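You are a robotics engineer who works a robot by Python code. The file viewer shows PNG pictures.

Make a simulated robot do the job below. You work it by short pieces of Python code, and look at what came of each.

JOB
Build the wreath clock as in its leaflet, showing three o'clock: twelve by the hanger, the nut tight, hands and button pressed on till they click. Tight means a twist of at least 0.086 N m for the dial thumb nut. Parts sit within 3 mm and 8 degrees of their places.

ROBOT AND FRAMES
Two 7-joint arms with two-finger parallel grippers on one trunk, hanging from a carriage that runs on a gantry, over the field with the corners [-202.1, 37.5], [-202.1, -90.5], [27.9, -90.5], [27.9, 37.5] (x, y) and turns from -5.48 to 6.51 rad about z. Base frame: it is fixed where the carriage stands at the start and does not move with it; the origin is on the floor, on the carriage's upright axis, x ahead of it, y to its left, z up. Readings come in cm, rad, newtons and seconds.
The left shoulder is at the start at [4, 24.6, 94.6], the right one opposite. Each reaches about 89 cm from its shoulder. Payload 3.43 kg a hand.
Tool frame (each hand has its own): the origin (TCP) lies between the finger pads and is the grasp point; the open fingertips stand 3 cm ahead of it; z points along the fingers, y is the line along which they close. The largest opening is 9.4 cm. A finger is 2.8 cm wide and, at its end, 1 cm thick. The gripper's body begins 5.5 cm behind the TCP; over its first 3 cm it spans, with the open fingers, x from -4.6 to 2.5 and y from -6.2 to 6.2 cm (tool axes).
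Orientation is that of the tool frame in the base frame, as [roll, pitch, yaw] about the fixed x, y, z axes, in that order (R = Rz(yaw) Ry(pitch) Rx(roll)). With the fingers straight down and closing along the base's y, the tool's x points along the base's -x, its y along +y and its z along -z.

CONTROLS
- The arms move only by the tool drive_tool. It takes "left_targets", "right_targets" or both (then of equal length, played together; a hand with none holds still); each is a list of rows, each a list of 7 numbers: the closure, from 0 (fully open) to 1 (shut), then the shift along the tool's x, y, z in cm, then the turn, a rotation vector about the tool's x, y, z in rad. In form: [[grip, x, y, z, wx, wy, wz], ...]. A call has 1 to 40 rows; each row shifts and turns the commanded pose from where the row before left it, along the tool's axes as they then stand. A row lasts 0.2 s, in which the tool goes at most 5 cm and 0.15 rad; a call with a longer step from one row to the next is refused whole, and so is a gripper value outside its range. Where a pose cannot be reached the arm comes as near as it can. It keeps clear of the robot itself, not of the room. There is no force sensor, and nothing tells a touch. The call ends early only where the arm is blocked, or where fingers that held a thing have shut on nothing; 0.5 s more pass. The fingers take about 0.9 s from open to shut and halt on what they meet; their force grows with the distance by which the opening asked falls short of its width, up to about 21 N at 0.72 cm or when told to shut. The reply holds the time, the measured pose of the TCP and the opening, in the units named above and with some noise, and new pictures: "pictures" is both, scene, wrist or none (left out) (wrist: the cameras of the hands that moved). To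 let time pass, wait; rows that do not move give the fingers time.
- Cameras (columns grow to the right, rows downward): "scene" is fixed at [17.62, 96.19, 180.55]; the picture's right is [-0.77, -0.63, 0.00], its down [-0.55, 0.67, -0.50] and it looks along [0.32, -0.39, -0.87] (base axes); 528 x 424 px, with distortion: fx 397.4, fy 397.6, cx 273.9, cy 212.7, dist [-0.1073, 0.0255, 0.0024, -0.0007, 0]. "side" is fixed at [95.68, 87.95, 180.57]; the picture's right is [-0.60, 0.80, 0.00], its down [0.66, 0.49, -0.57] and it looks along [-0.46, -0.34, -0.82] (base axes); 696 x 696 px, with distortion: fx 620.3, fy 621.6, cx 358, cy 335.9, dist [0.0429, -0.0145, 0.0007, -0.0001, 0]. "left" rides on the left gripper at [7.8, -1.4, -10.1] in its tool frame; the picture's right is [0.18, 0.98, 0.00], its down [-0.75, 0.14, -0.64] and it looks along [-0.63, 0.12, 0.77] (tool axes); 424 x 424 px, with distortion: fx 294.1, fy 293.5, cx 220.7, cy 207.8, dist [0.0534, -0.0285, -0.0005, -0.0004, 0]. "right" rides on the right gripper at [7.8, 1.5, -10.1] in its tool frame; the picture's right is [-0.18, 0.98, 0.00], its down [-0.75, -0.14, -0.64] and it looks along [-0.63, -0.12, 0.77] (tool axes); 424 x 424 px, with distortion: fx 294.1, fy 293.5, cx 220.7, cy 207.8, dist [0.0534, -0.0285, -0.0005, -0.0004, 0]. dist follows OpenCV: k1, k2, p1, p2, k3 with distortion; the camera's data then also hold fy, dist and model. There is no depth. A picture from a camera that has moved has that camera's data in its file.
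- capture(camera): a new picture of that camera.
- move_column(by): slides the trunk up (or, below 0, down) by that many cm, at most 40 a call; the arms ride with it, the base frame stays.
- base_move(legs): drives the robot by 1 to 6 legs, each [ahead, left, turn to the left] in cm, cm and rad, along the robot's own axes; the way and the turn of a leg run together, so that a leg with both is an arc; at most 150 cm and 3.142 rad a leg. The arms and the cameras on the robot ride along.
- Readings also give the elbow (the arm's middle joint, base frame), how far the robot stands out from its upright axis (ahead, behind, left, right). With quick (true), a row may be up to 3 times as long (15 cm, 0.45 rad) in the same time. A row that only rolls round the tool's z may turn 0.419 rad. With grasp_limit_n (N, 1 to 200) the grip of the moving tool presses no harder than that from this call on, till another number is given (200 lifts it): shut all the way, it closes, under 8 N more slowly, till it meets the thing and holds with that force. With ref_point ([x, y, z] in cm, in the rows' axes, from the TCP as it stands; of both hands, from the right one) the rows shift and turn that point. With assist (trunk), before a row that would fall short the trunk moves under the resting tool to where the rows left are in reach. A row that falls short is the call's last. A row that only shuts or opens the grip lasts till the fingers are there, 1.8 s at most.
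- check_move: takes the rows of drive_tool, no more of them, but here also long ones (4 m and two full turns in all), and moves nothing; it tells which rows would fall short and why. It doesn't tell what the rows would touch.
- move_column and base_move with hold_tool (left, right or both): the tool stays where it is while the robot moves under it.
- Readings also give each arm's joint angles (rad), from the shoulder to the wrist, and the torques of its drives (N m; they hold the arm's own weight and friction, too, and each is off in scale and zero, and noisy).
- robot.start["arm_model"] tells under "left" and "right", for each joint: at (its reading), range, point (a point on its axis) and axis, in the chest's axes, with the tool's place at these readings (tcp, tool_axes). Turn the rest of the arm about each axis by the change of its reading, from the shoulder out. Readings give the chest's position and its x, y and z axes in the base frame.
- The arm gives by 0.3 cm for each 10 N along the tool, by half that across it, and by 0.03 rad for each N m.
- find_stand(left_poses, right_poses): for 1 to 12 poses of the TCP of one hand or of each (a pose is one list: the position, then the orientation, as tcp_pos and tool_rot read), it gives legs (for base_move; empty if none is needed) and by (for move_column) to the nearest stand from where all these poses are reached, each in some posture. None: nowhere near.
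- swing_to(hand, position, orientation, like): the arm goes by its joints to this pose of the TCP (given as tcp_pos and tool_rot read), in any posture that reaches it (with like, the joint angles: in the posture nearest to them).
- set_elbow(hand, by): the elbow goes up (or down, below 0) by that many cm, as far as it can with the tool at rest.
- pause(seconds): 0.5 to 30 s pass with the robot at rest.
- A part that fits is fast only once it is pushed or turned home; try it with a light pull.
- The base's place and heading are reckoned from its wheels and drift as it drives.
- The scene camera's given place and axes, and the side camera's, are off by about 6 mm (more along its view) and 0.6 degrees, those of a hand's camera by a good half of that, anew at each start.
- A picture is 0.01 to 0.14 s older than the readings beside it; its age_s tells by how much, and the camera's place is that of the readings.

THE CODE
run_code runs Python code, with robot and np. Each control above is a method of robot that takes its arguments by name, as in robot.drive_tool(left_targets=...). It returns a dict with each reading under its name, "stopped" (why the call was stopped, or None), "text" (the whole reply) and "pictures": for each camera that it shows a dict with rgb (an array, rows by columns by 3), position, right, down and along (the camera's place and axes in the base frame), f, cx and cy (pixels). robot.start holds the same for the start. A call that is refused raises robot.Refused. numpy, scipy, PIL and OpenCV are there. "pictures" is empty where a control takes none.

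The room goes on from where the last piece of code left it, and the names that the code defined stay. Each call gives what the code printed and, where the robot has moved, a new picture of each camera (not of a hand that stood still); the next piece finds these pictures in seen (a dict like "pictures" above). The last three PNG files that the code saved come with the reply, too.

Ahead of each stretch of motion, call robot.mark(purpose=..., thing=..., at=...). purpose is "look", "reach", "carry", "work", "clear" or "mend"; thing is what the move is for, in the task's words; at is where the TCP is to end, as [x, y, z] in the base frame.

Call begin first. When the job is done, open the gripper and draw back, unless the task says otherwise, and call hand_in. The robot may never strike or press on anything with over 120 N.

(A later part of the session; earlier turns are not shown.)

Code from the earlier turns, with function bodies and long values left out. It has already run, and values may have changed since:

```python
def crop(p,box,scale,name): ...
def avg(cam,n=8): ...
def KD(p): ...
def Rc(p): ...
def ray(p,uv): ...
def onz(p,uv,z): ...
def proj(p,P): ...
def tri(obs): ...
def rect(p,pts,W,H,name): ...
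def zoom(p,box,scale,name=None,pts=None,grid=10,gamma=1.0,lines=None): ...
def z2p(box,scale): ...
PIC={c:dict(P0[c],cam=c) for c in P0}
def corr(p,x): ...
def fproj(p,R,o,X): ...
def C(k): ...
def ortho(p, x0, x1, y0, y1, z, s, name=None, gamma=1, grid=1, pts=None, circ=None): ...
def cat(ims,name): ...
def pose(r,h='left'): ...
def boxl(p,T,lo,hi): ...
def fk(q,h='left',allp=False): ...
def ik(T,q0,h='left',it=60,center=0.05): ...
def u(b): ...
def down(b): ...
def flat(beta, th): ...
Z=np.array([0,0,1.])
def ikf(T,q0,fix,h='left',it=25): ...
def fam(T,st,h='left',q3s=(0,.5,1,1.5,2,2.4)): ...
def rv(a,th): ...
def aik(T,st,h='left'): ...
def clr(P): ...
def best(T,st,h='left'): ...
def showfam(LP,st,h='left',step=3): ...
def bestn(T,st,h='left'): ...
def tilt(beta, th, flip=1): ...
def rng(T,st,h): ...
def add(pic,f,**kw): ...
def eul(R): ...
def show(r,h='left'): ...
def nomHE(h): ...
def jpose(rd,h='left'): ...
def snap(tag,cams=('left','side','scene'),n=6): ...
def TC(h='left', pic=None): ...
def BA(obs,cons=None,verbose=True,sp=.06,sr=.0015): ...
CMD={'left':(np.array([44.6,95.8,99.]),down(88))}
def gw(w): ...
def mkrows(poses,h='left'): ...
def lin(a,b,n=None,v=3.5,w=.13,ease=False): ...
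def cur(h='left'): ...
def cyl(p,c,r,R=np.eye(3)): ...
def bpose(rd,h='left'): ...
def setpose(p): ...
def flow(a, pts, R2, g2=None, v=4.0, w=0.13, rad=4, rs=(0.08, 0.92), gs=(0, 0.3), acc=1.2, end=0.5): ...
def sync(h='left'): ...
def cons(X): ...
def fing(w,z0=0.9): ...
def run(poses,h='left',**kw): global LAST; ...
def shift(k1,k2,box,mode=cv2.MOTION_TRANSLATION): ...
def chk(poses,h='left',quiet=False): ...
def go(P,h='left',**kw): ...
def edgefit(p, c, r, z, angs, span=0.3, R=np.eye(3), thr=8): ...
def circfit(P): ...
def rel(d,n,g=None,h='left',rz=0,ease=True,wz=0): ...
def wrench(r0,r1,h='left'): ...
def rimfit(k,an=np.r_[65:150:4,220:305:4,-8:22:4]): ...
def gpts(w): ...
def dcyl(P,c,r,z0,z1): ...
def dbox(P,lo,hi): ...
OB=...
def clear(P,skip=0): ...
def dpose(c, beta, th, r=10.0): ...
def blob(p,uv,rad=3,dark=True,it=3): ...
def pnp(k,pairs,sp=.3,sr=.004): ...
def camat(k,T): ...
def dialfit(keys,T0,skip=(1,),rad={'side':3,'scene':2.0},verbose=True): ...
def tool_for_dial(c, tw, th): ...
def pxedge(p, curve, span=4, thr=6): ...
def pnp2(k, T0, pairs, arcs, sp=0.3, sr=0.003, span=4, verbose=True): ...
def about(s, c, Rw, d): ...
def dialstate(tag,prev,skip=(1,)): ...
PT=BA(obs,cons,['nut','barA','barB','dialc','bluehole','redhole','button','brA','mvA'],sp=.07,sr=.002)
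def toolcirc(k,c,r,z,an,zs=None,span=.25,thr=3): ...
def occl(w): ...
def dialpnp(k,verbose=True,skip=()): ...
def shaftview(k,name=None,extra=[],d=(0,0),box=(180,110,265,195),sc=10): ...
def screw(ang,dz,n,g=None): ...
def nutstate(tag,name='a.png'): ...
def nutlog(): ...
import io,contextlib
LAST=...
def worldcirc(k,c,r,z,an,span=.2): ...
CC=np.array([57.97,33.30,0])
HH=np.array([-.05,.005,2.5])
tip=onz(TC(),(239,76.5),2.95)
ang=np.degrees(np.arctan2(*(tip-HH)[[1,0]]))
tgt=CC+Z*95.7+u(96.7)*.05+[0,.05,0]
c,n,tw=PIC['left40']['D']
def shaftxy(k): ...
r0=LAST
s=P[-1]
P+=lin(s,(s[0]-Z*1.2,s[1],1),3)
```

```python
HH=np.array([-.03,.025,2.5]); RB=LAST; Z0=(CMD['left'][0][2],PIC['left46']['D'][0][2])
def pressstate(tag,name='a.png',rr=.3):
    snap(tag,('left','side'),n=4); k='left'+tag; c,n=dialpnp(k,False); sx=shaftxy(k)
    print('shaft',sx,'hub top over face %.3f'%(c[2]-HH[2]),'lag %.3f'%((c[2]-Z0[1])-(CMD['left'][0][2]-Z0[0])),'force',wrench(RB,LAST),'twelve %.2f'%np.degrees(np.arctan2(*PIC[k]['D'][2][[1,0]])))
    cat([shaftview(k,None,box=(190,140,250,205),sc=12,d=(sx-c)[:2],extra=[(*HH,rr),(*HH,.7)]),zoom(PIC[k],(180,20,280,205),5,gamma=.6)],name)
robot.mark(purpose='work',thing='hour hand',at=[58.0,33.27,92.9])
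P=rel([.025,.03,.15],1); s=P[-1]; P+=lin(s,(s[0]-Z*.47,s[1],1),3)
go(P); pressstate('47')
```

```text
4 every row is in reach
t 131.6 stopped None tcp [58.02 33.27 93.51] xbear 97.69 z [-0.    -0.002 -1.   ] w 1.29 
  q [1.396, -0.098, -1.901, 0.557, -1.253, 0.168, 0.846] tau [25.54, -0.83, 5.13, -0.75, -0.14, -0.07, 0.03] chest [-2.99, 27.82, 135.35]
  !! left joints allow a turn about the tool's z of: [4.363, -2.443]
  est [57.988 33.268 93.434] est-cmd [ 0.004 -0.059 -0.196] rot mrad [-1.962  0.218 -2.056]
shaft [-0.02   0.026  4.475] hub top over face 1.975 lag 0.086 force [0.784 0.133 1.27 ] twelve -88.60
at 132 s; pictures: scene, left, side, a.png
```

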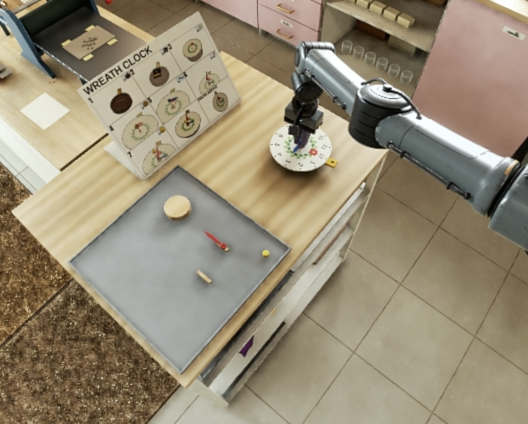

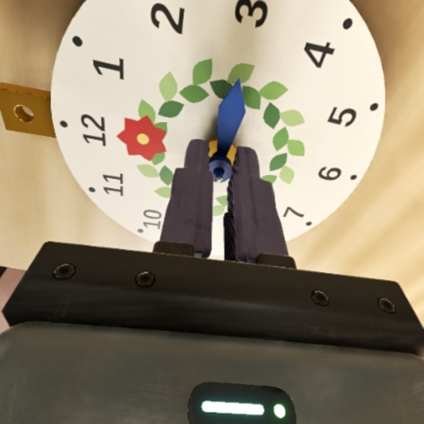

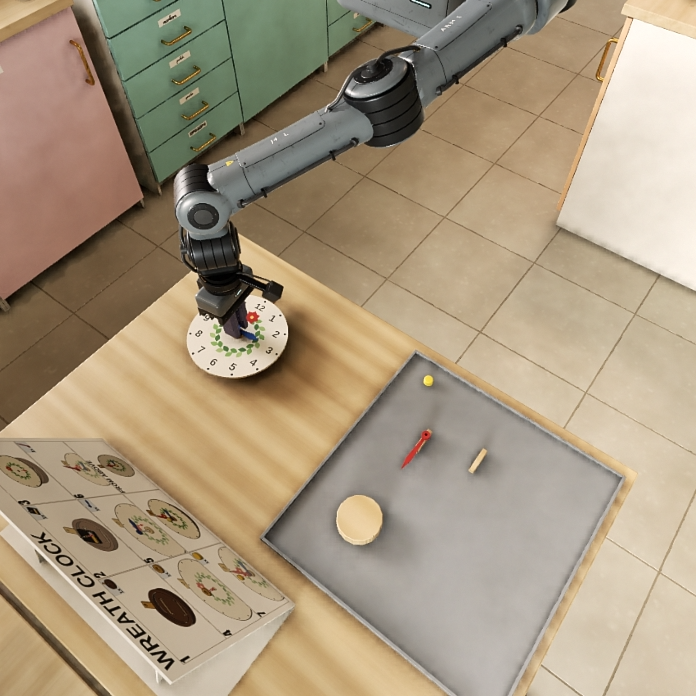

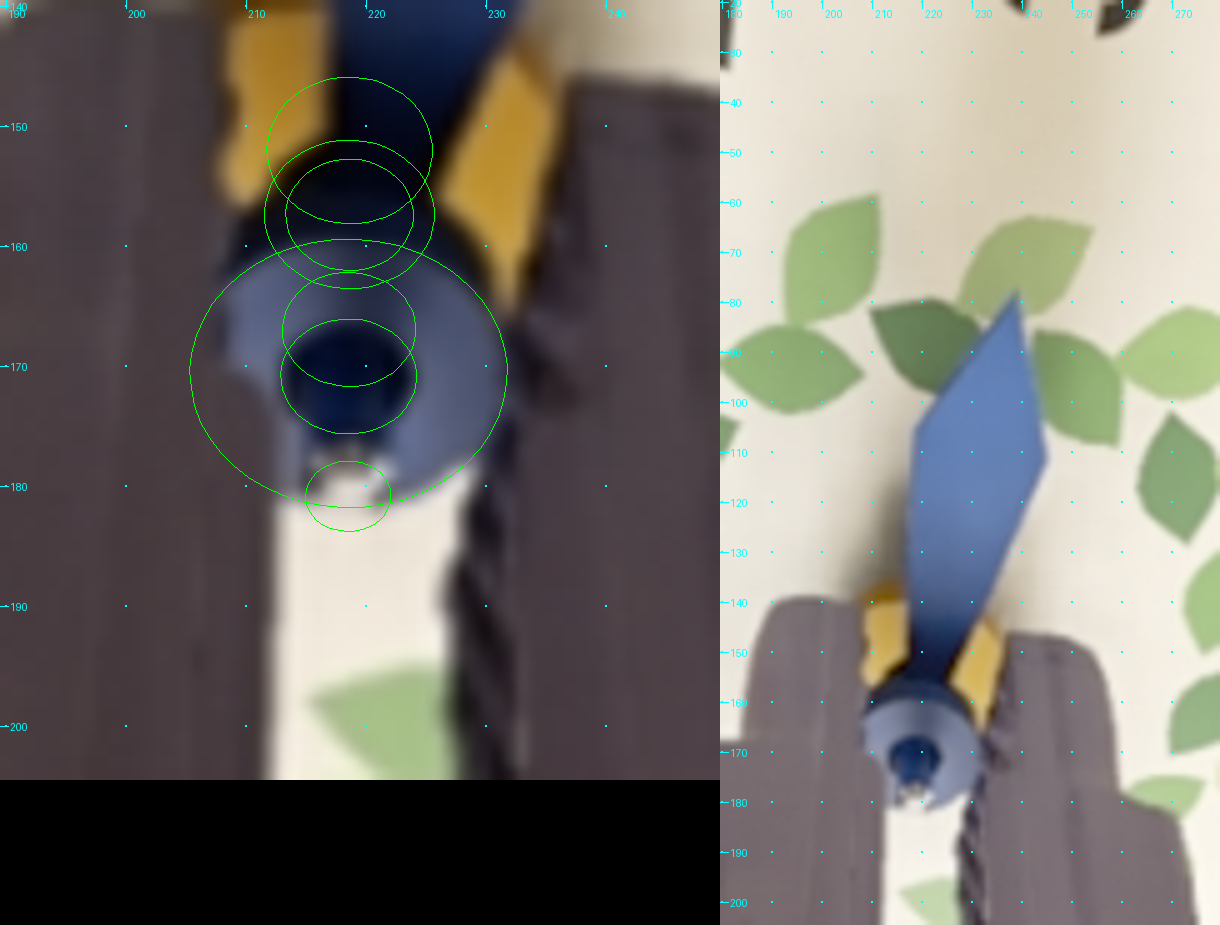

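```python
PS=[0]
def pressloop(step,maxlag,nmax,rr=.3):
    for i in range(nmax):
        with contextlib.redirect_stdout(io.StringIO()): ok=go(rel([0,0,step],1))
        PS[0]+=1; tag='p%d'%PS[0]; print(tag,end=' '); pressstate(tag,rr=rr); c=PIC['left'+tag]['D'][0]
        if not ok or (c[2]-Z0[1])-(CMD['left'][0][2]-Z0[0])>maxlag: break
    show(LAST)
pressloop(.2,.33,5)
```

```text
p1 shaft [0.059 0.002 4.258] hub top over face 1.758 lag 0.069 force [0.186 0.469 0.046] twelve -88.55
p2 shaft [0.056 0.006 4.048] hub top over face 1.548 lag 0.059 force [-0.227  0.262  0.935] twelve -88.55
p3 shaft [ 0.044 -0.019  3.942] hub top over face 1.442 lag 0.153 force [-0.252  0.212  1.723] twelve -88.55
p4 shaft [0.016 0.011 3.832] hub top over face 1.332 lag 0.243 force [-2.365 -0.091  5.761] twelve -88.66
p5 shaft [0.016 0.011 3.832] hub top over face 1.332 lag 0.443 force [-4.011  0.06  10.847] twelve -88.67
t 133.8 stopped None tcp [58.01 33.29 92.81] xbear 98.03 z [-0.001 -0.    -1.   ] w 1.29 
  q [1.382, -0.124, -1.92, 0.506, -1.244, 0.187, 0.831] tau [22.19, -0.9, 2.71, -1.8, 0.83, -0.48, -0.13] chest [-2.99, 27.82, 135.36]
  !! left joints allow a turn about the tool's z of: [4.363, -2.618]
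at 134 s; pictures: scene, left, side, a.png
```

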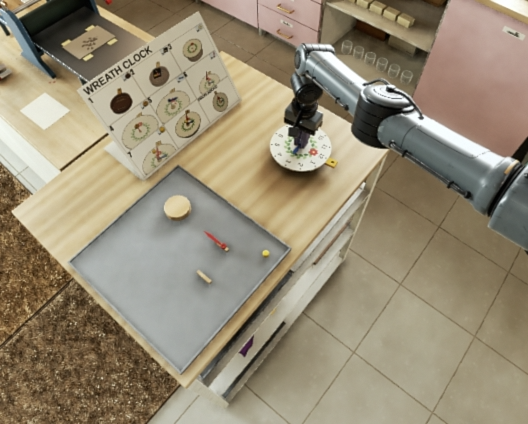

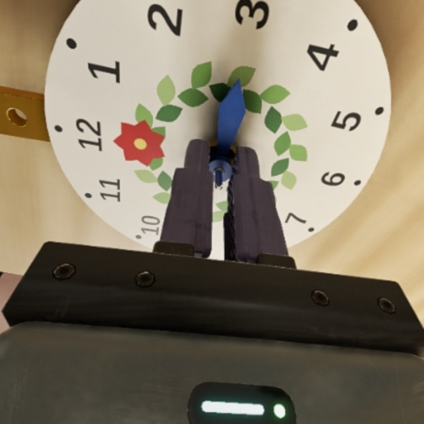

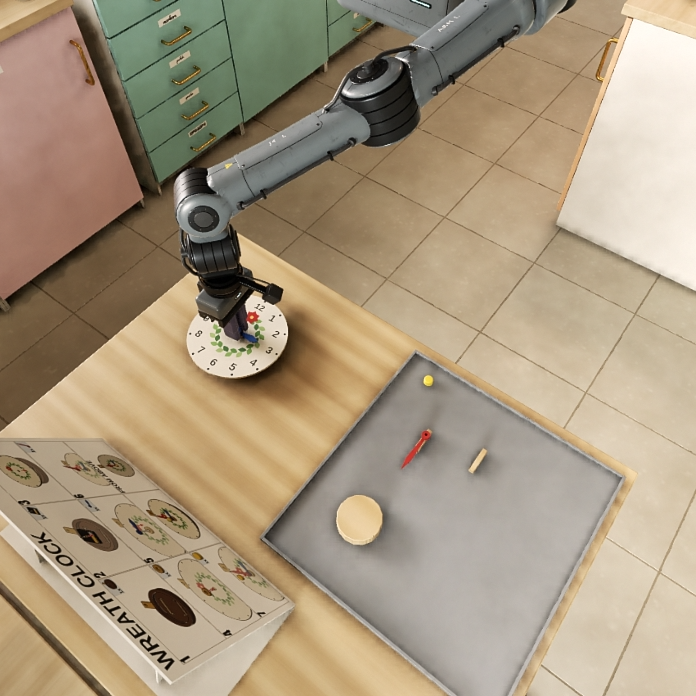

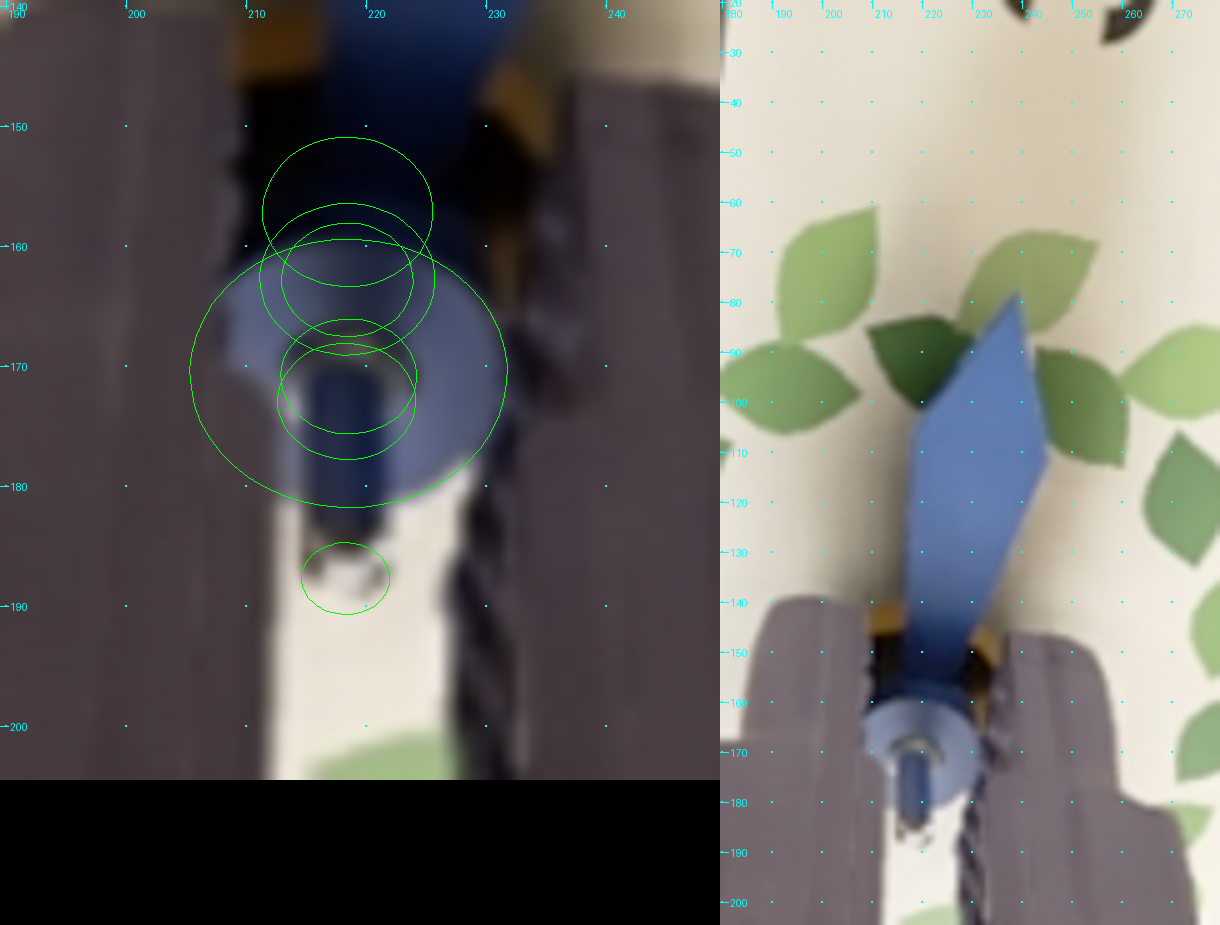

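```python
pressloop(.12,.3,1)
k0='leftp%d'%PS[0]; c=PIC[k0]['D'][0]; lag=(c[2]-Z0[1])-(CMD['left'][0][2]-Z0[0])
with contextlib.redirect_stdout(io.StringIO()): go(rel([0,0,-(lag+.2)],3))
pressstate('48'); show(LAST)
def sideshift(k1,k2,box=(195,345,280,375)): return shift(k1,k2,box)[1][:,2]
print('dial shift px',sideshift('side47','side48'),sideshift('side47','sidep%d'%PS[0]))
cat([zoom(PIC[k],(195,135,245,195),10,gamma=.6) for k in ['leftp5',k0,'left48']],'b.png')
```

```text
p6 shaft [0.017 0.011 3.827] hub top over face 1.327 lag 0.558 force [-5.055  0.899 15.409] twelve -88.73
t 134.3 stopped None tcp [58.03 33.29 92.8 ] xbear 97.86 z [-0.003 -0.002 -1.   ] w 1.3 
  q [1.381, -0.127, -1.923, 0.497, -1.246, 0.194, 0.827] tau [20.08, -0.48, 2.77, -1.25, 1.2, -0.55, -0.06] chest [-2.98, 27.83, 135.36]
  !! left joints allow a turn about the tool's z of: [4.363, -2.618]
shaft [0.019 0.015 3.823] hub top over face 1.323 lag -0.205 force [ 0.879 -0.441 -2.342] twelve -88.66
t 135.3 stopped None tcp [58.07 33.21 93.15] xbear 97.98 z [ 0.001 -0.002 -1.   ] w 1.29 
  q [1.389, -0.108, -1.906, 0.534, -1.25, 0.173, 0.838] tau [27.39, -1.17, 4.87, -1.77, -0.25, 0.14, -0.15] chest [-2.99, 27.82, 135.34]
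  !! left joints allow a turn about the tool's z of: [4.363, -2.443]
dial shift px [-0.063 -0.92 ] [-0.081  0.146]
at 135 s; pictures: scene, side, a.png, b.png
```

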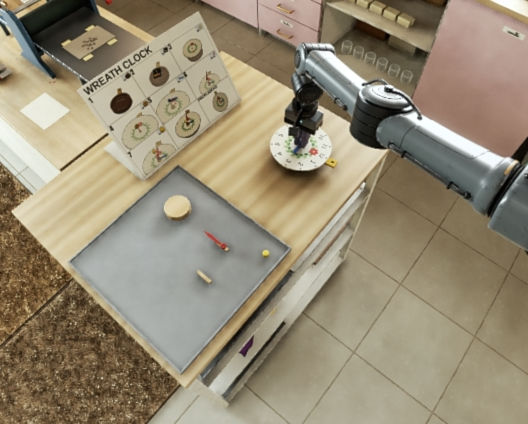

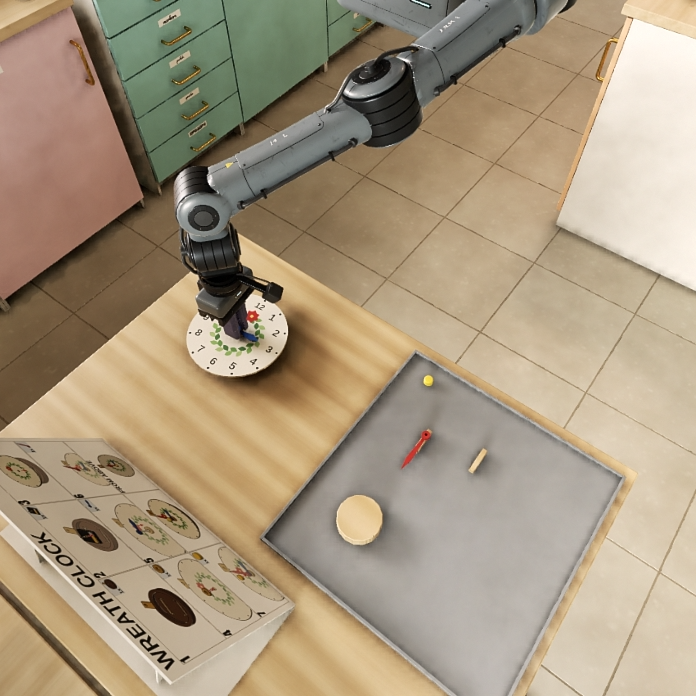

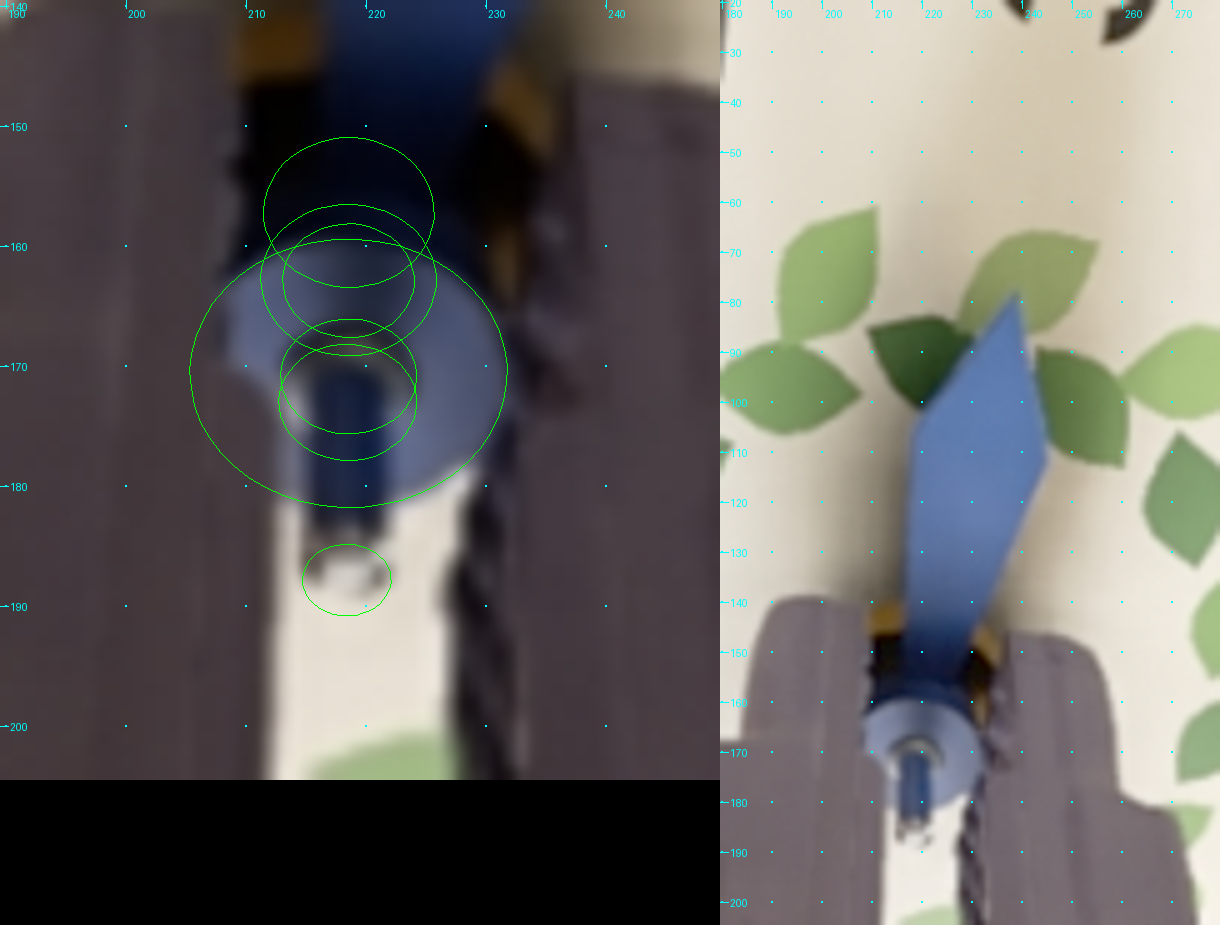

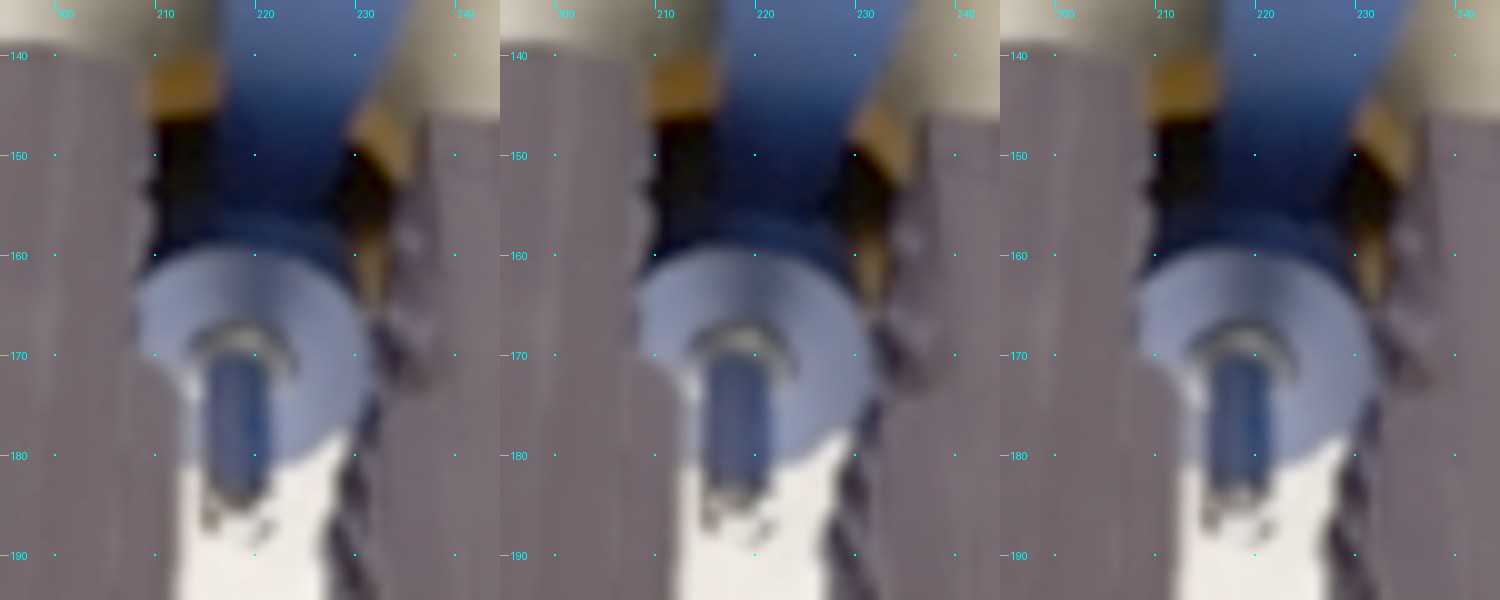

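```python
s=cur(); P=rel([0,0,.38],2); go(P); s=cur()
P1=[(s[0],s[1],gw(2.3))]; P1+=lin(P1[-1],(s[0]+Z*1.8,s[1],gw(2.3)),2)
robot.mark(purpose='clear',thing='hour hand',at=P1[-1][0].tolist())
go(P1); snap('49',('left',))
HR=np.array([53.83,70.97,88.13])
P2=flow(cur(),[s[0]+Z*4.6,HR+[.3,-3,8],HR+Z*4.1+[-.12,0,0]],down(.4),v=3.4,acc=.8,rad=2.5,rs=(.1,.9)); OB.pop('blue'); clear([cur()]+P2)
robot.mark(purpose='reach',thing='minute hand',at=(HR+Z*2.45).tolist())
go(P2); snap('50')
dialpnp('left49'); shaftview('left49','b.png',box=(180,40,270,190),sc=7)
p=C('left50'); t,R=p['T']; zoom(p,(150,0,300,200),5,'a.png',pts=proj(p,[HR,PT['redtip']]))
z=(R.T@(HR-t))[2]; toolcirc('left50',(0,0),.2,z,np.r_[0:360:6],span=.18); toolcirc('left50',(0,0),.7,z,np.r_[110:250:4],[z-.1,z,z+.1],span=.18)
cat([zoom(PIC['side50'],(180,280,310,390),7),zoom(PIC['scene50'],(265,115,345,185),10)],'c.png')
D50=dialfit(['side50','scene50'],(CC+Z*88.98,rv(Z,np.radians(186.5))),skip=())
```

```text
2 every row is in reach
t 135.9 stopped None tcp [57.96 33.24 92.86] xbear 97.98 z [ 0.001 -0.003 -1.   ] w 1.29 
  q [1.382, -0.115, -1.913, 0.517, -1.244, 0.178, 0.831] tau [24.03, -1.2, 3.6, -1.68, 0.26, -0.19, -0.05] chest [-2.99, 27.82, 135.36]
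  !! left joints allow a turn about the tool's z of: [4.363, -2.618]
  est [57.991 33.286 92.786] est-cmd [ 0.007 -0.041 -0.102] rot mrad [-2.238 -0.892  1.883]
3 every row is in reach
t 137.4 stopped None tcp [58.19 33.28 94.51] xbear 98.09 z [ 0.001 -0.003 -1.   ] w 2.31 
  q [1.412, -0.087, -1.88, 0.578, -1.274, 0.155, 0.85] tau [26.1, -1.4, 4.51, -1.21, -0.21, 0.01, -0.09] chest [-2.99, 27.81, 135.34]
  !! left joints allow a turn about the tool's z of: [4.363, -2.443]
  est [58.132 33.283 94.451] est-cmd [ 0.148 -0.044 -0.237] rot mrad [-1.841 -0.738  3.17 ]
{'shaft': (0.92, 1.3), 'dial': (2.88, 1.3), 'red': (1.19, 21.0), 'tray': (2.9, 21.0)}
20 every row is in reach
t 141.7 stopped None tcp [53.9  71.01 91.86] xbear 0.52 z [-0.002 -0.004 -1.   ] w 2.31 
  q [1.531, 0.709, -2.157, 1.045, -1.012, 0.269, -1.138] tau [24.31, 0.53, 6.57, -1.76, 0.03, -0.15, 0.01] chest [-2.82, 27.92, 134.95]
  !! left joints allow a turn about the tool's z of: [2.094, -4.538]
  est [53.866 71.044 91.909] est-cmd [ 0.156  0.074 -0.321] rot mrad [-3.51   1.892  3.28 ]
left49 dots [1, 4, 5, 6, 7, 11, 12] res 0.06 off [-0.085  0.004  0.032] mrad [-1.1  0.2 -7. ] 
   face centre in tool [ 0.048 -0.046  5.511] normal [-0.003  0.    -1.   ] twelve in tool -88.71
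left50 3.7943390827492025 (array([ 0.022, -0.015,  0.192]), np.float64(0.00045207286002882374), 60)
left50 3.6943390827492024 (array([ 0.057, -0.031,  0.672]), np.float64(0.0034431100839038553), 35)
left50 3.7943390827492025 (array([-0.001, -0.021,  0.676]), np.float64(0.0034651110384538164), 35)
left50 3.8943390827492026 (array([-0.058, -0.011,  0.681]), np.float64(0.003487077285816542), 35)
dial face centre [58.036 33.266 89.065] twelve 186.52 tilt 0.03 toward 341 res 0.29
at 142 s; pictures: scene, left, side, b.png, a.png, c.png
```

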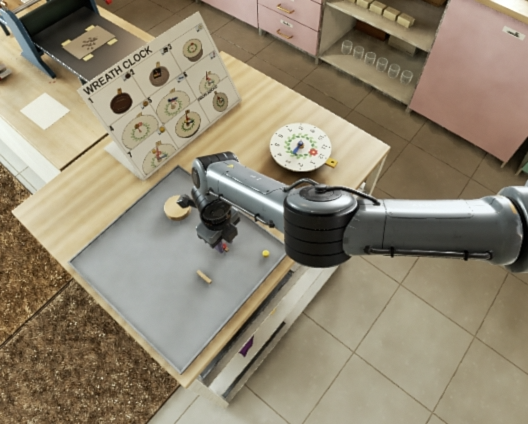

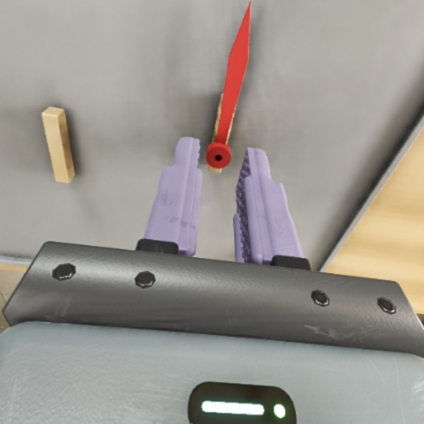

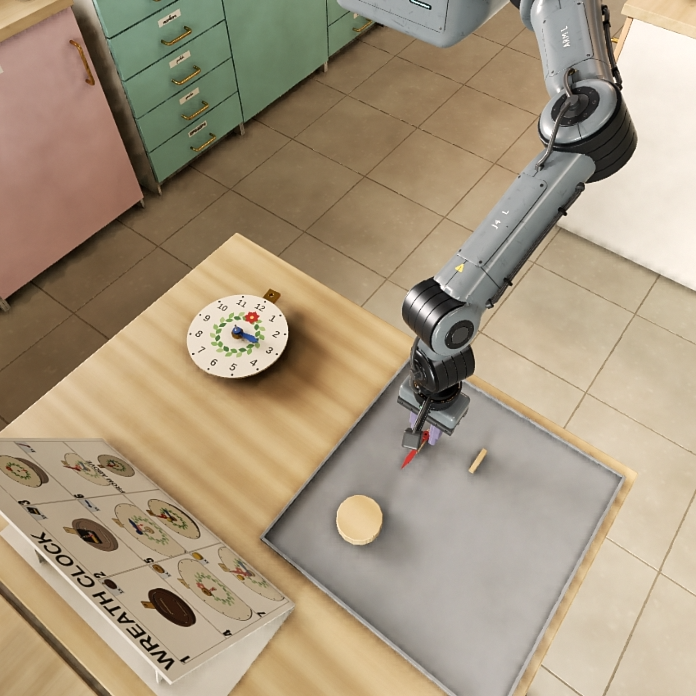

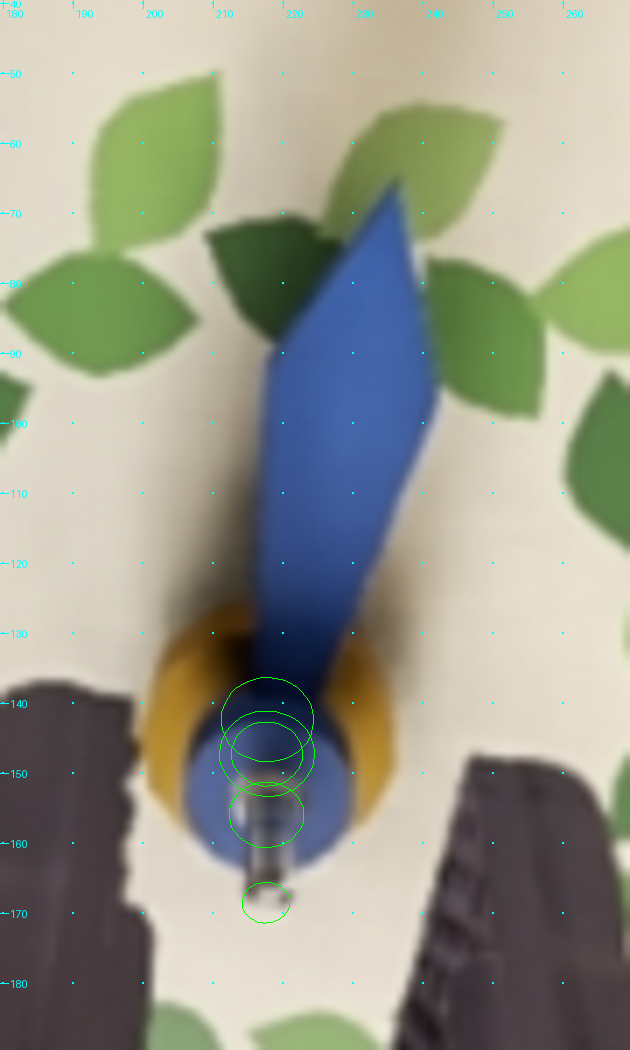

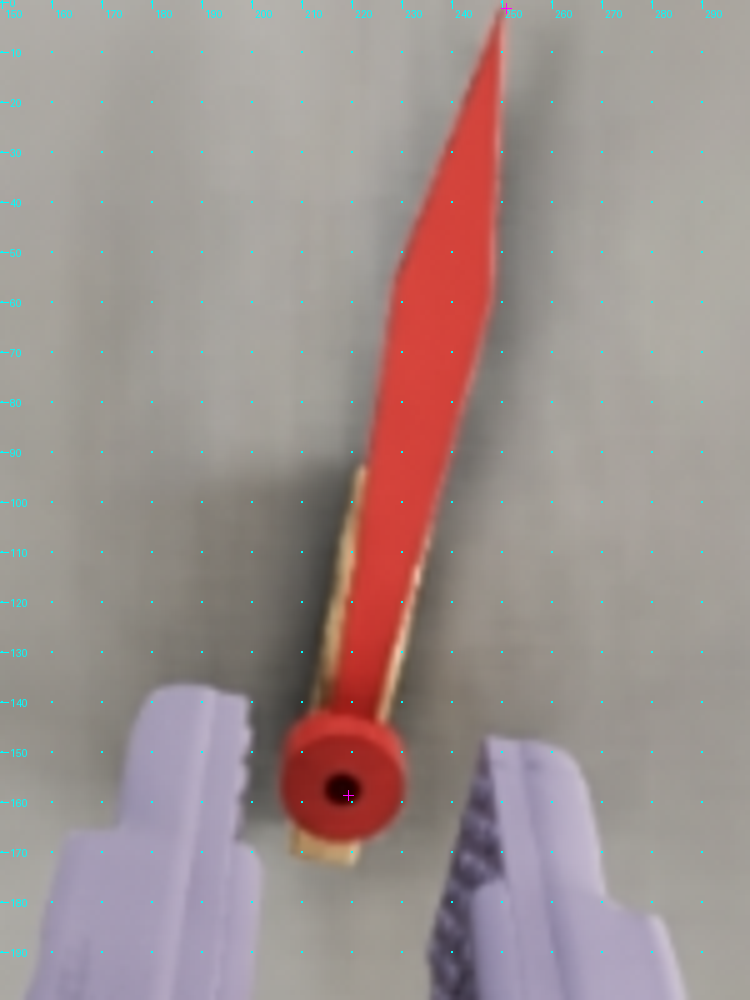

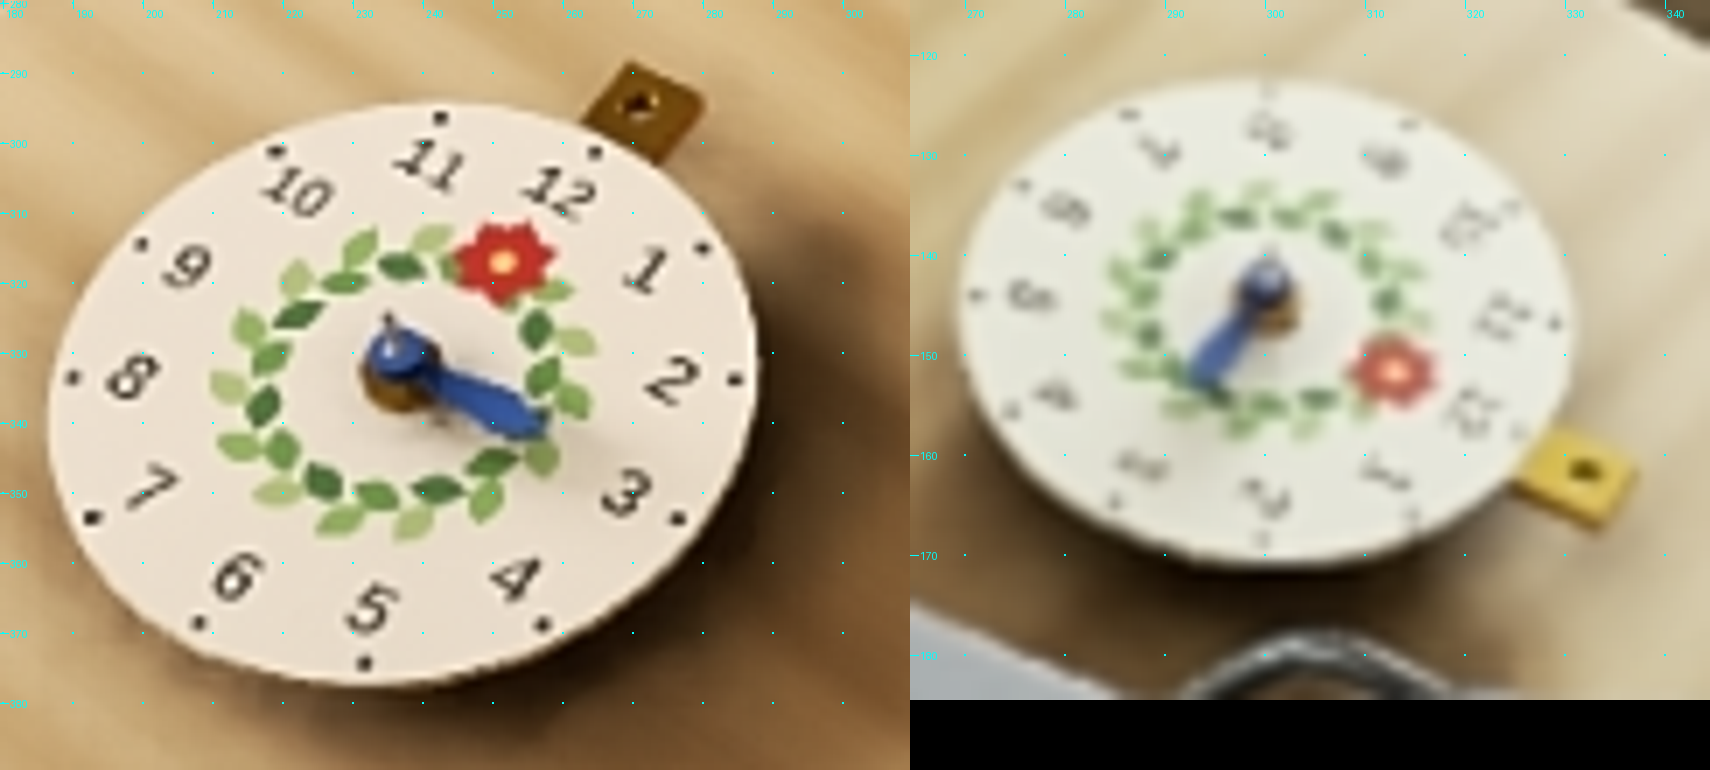

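```python
go(rel([.03,-.01,1.3],3)); snap('51',('left',))
p=C('left51'); t,R=p['T']; z=t[2]-88.17; print(z); toolcirc('left51',(0,0),.2,z,np.r_[0:360:6],span=.18)
cat([zoom(PIC['left51'],(170,110,290,210),7,gamma=.7),zoom(PIC['left51'],(10,100,80,205),8),zoom(PIC['left43'],(65,55,120,175),7)],'a.png')
```

```text
3 every row is in reach
t 142.8 stopped None tcp [53.82 71.03 90.69] xbear 0.52 z [-0.002 -0.004 -1.   ] w 2.31 
  q [1.503, 0.691, -2.159, 1.016, -0.99, 0.272, -1.141] tau [23.24, 1.13, 6.62, -2.18, 0.05, -0.09, -0.08] chest [-2.82, 27.93, 134.95]
  !! left joints allow a turn about the tool's z of: [2.094, -4.538]
  est [53.852 70.997 90.709] est-cmd [ 0.112  0.017 -0.221] rot mrad [-3.242  1.494  2.119]
2.528479674941721
left51 2.528479674941721 (array([-0.05 , -0.053,  0.199]), np.float64(0.0006646925953847777), 60)
at 143 s; pictures: scene, left, side, a.png
```

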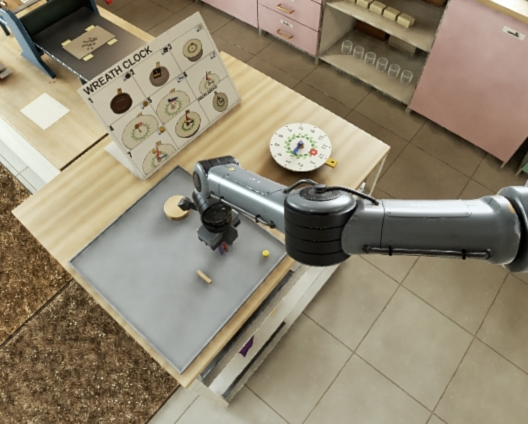

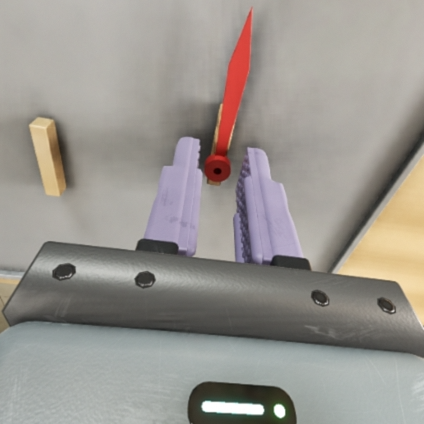

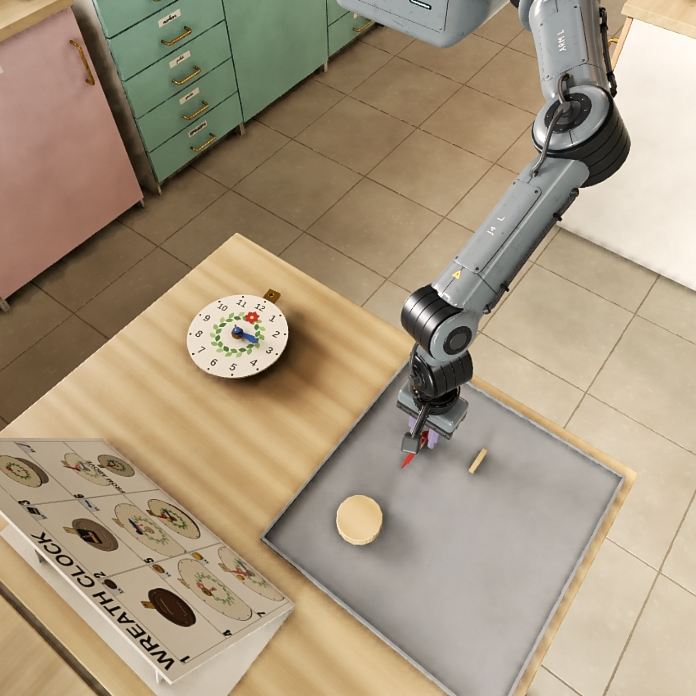

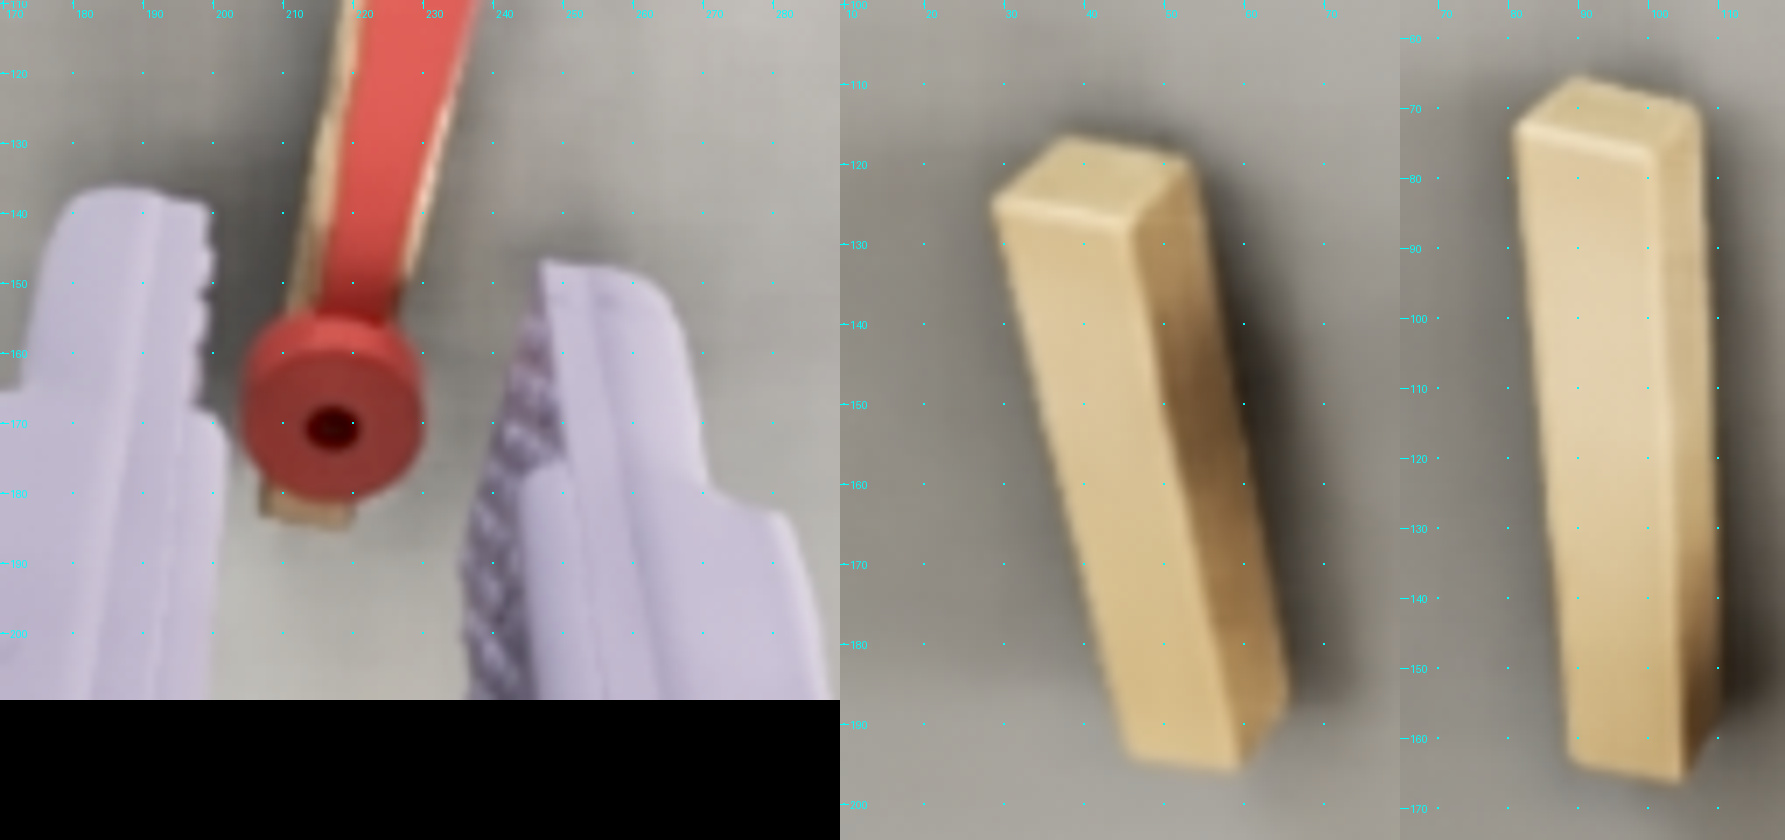

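```python
def bardist(k,zh):   # distance from the red hole to the bar's outer top edge, hub top at world zh
    p=C(k); 
    with contextlib.redirect_stdout(io.StringIO()): uv=worldcirc(k,HR,.2,88.15,np.r_[0:360:6],.18)
    h=onz(p,uv,zh); cv_=[]
    for x in np.linspace(50.4,54,14):
        q=proj(p,[[x,80.42,87.55],[x+.1,80.42,87.55]]); cv_.append((q[0],q[1]-q[0]))
    E=np.array([onz(p,e[0],zh-.6) for e in pxedge(p,cv_,4,3) if e]); f=np.polyfit(E[:,0],E[:,1],1)
    return (np.polyval(f,h[0]-1.6)-h[1])
for k in ['left41','left42','left43','left44','left50','left51']: print(k,PIC[k]['T'][0][2],[round(bardist(k,z),3) for z in (88.07,88.17,88.27)])
print('ref',bardist('left43',PIC['left43']['T'][0][2]-1.43),bardist('left42',PIC['left42']['T'][0][2]-1.43))
s=cur(); P=rel([0,.04,.05],1); P+=[(P[-1][0],P[-1][1],1.0)]
go(P); snap('52',('left',))
k='left52'; print(k,PIC[k]['T'][0][2],[round(bardist(k,z),3) for z in (88.07,88.17,88.27)], shift('left51','left52',(20,110,75,200)))
robot.mark(purpose='carry',thing='minute hand',at=[58.0,33.3,93.6])
go(rel([0,0,-2.0],2)); snap('53',('left',))
for k in ['left52','left53']: toolcirc(k,(0,0),.2,2.47,np.r_[0:360:6],span=.15)
cat([zoom(PIC[k],(180,0,270,200),5,gamma=.7) for k in ['left52','left53']],'a.png')
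```

```text
left41 91.00131147621465 [np.float64(9.502), np.float64(9.434), np.float64(9.365)]
left42 89.56158242748893 [np.float64(9.442), np.float64(9.366), np.float64(9.29)]
left43 89.57817018171433 [np.float64(9.462), np.float64(9.386), np.float64(9.31)]
left44 92.0120995013106 [np.float64(9.488), np.float64(9.425), np.float64(9.361)]
left50 91.9240220225204 [np.float64(9.438), np.float64(9.375), np.float64(9.312)]
left51 90.69847967494172 [np.float64(9.471), np.float64(9.402), np.float64(9.334)]
ref 9.402219617487063 9.394916003294455
2 every row is in reach
t 143.7 stopped None tcp [53.82 70.83 90.68] xbear 0.52 z [ 0.    -0.004 -1.   ] w 1.31 
  q [1.501, 0.693, -2.157, 1.019, -0.988, 0.271, -1.14] tau [23.42, 1.0, 6.94, -2.59, -0.1, -0.01, -0.11] chest [-2.82, 27.92, 134.95]
  !! left joints allow a turn about the tool's z of: [2.094, -4.538]
  est [53.824 70.85  90.665] est-cmd [ 0.084 -0.09  -0.215] rot mrad [-4.108  0.137  2.17 ]
left52 90.64829968629276 [np.float64(9.547), np.float64(9.478), np.float64(9.408)] (0.9817560822392657, array([[ 1.   ,  0.   , -2.168],
       [ 0.   ,  1.   , -0.26 ]], dtype=float32))
2 every row is in reach
t 144.5 stopped None tcp [53.92 70.84 92.57] xbear 0.52 z [ 0.    -0.004 -1.   ] w 1.3 
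  q [1.545, 0.716, -2.15, 1.061, -1.025, 0.264, -1.138] tau [23.43, -0.1, 6.39, -2.11, -0.08, 0.05, -0.04] chest [-2.82, 27.93, 134.95]
  !! left joints allow a turn about the tool's z of: [2.094, -4.538]
  est [53.917 70.864 92.627] est-cmd [ 0.177 -0.076 -0.253] rot mrad [-4.041 -0.286  2.361]
left52 2.47 (array([0.004, 0.023, 0.195]), np.float64(0.004268109992579622), 50)
left53 2.47 (array([-0.034,  0.044,  0.163]), np.float64(0.011392881939466498), 52)
at 144 s; pictures: scene, left, side, a.png
```

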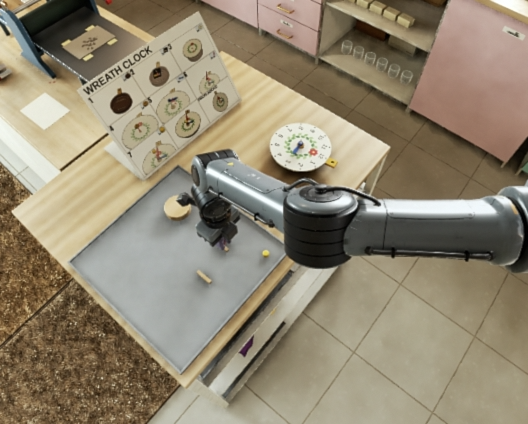

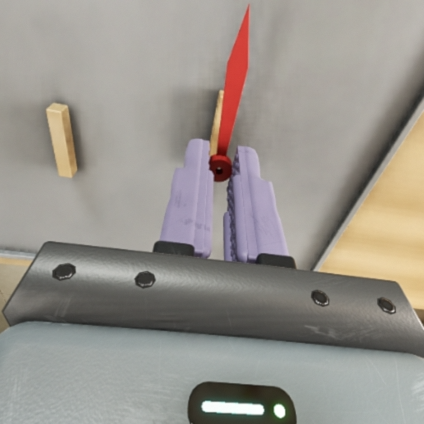

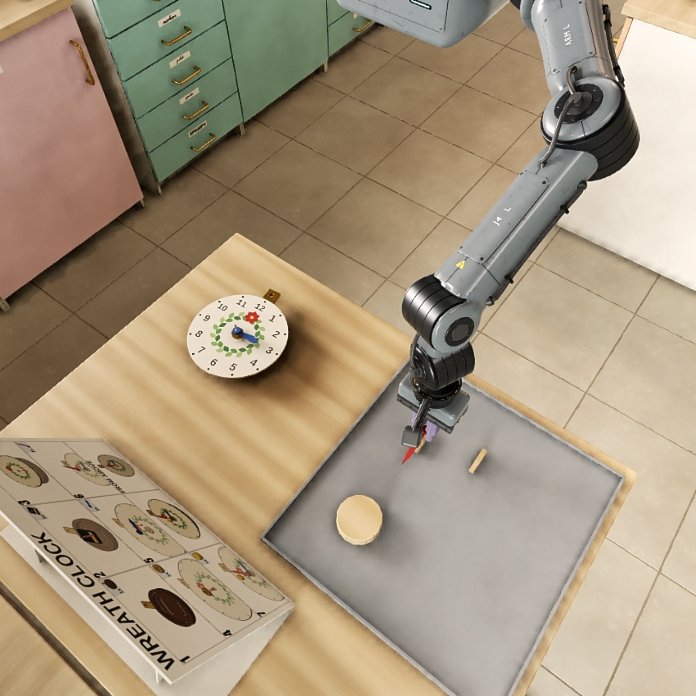

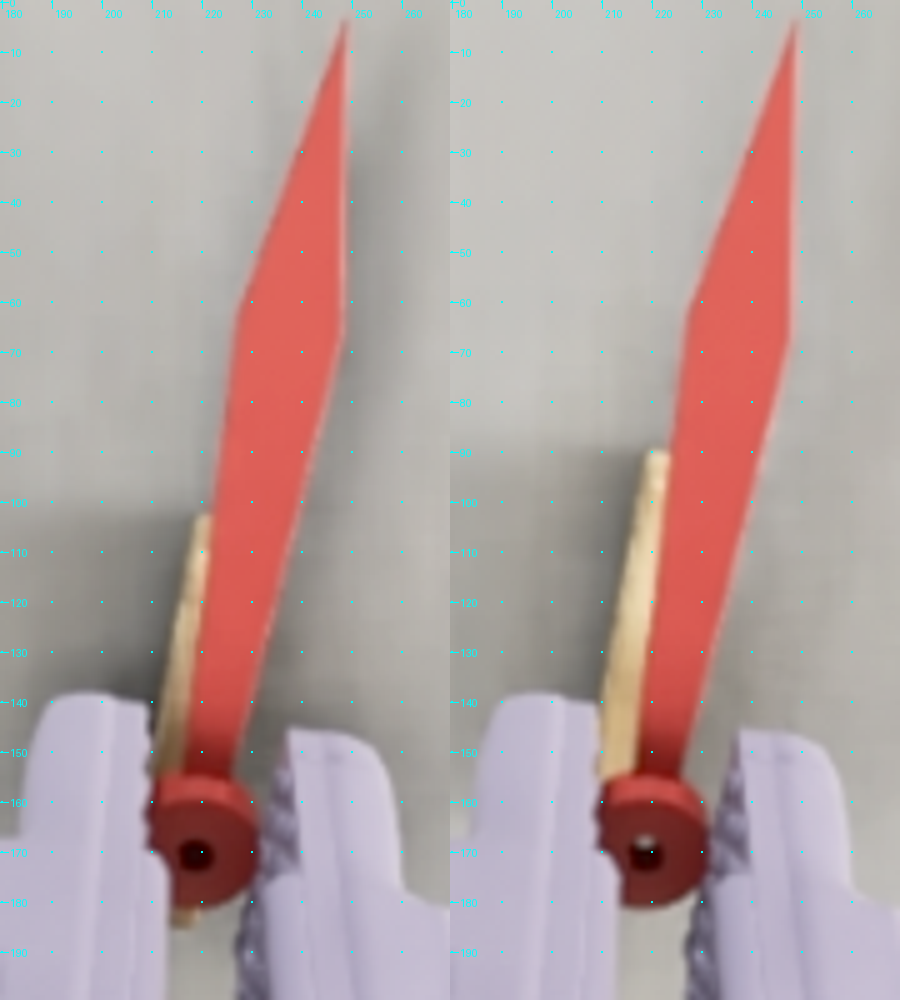

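```python
def redmask(k):
    a=PIC[k]['rgb'].astype(float); return (a[...,0]-a[...,1])/(a[...,0]+a[...,1]+20)
def bladeedges(k,vs):
    m=redmask(k); out=[]
    for v in vs:
        row=m[v,205:265]; th=.5*row.max(); i=np.nonzero(row>th)[0]; a,b=i[0],i[-1]
        out.append((205+a-(row[a]-th)/(row[a]-row[a-1]),205+b+(row[b]-th)/(row[b]-row[b+1])))
    return np.array(out)
def bladepts(k,z,R=np.eye(3)):
    tc=TC(); L=[]
    for vs in [np.arange(22,54),np.arange(74,100)]:
        e=bladeedges(k,vs)
        for j in (0,1):
            X=np.array([onz(tc,(u_,v_),z) for u_,v_ in zip(e[:,j],vs)]); L.append(np.polyfit(X[:,0],X[:,1],1))
    X=lambda a,b:np.array([(b[1]-a[1])/(a[0]-b[0]),np.polyval(a,(b[1]-a[1])/(a[0]-b[0]))])
    return X(L[0],L[1]),X(L[0],L[2]),X(L[1],L[3])
for k,z in [('left50',3.79),('left51',2.53),('left52',2.5),('left53',2.5)]:
    tip,s1_,s2_=bladepts(k,z+.45); print(k,tip,s1_,s2_,'width %.3f'%np.linalg.norm(s1_-s2_))
cat([zoom(PIC[k],(200,0,260,200),6,gamma=.7) for k in ['left51','left52','left53']]+[zoom(PIC[k],(200,145,240,190),10,gamma=.6) for k in ['left51','left52']],'a.png')
```

```text
left50 [7.262 0.045] [ 5.105 -0.426] [5.091 0.486] width 0.912
left51 [7.19  0.013] [ 5.051 -0.453] [5.025 0.461] width 0.915
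left52 [ 7.239 -0.116] [ 5.109 -0.524] [5.073 0.393] width 0.917
left53 [ 7.234 -0.114] [ 5.067 -0.531] [5.048 0.379] width 0.911
at 144 s; pictures: a.png
```

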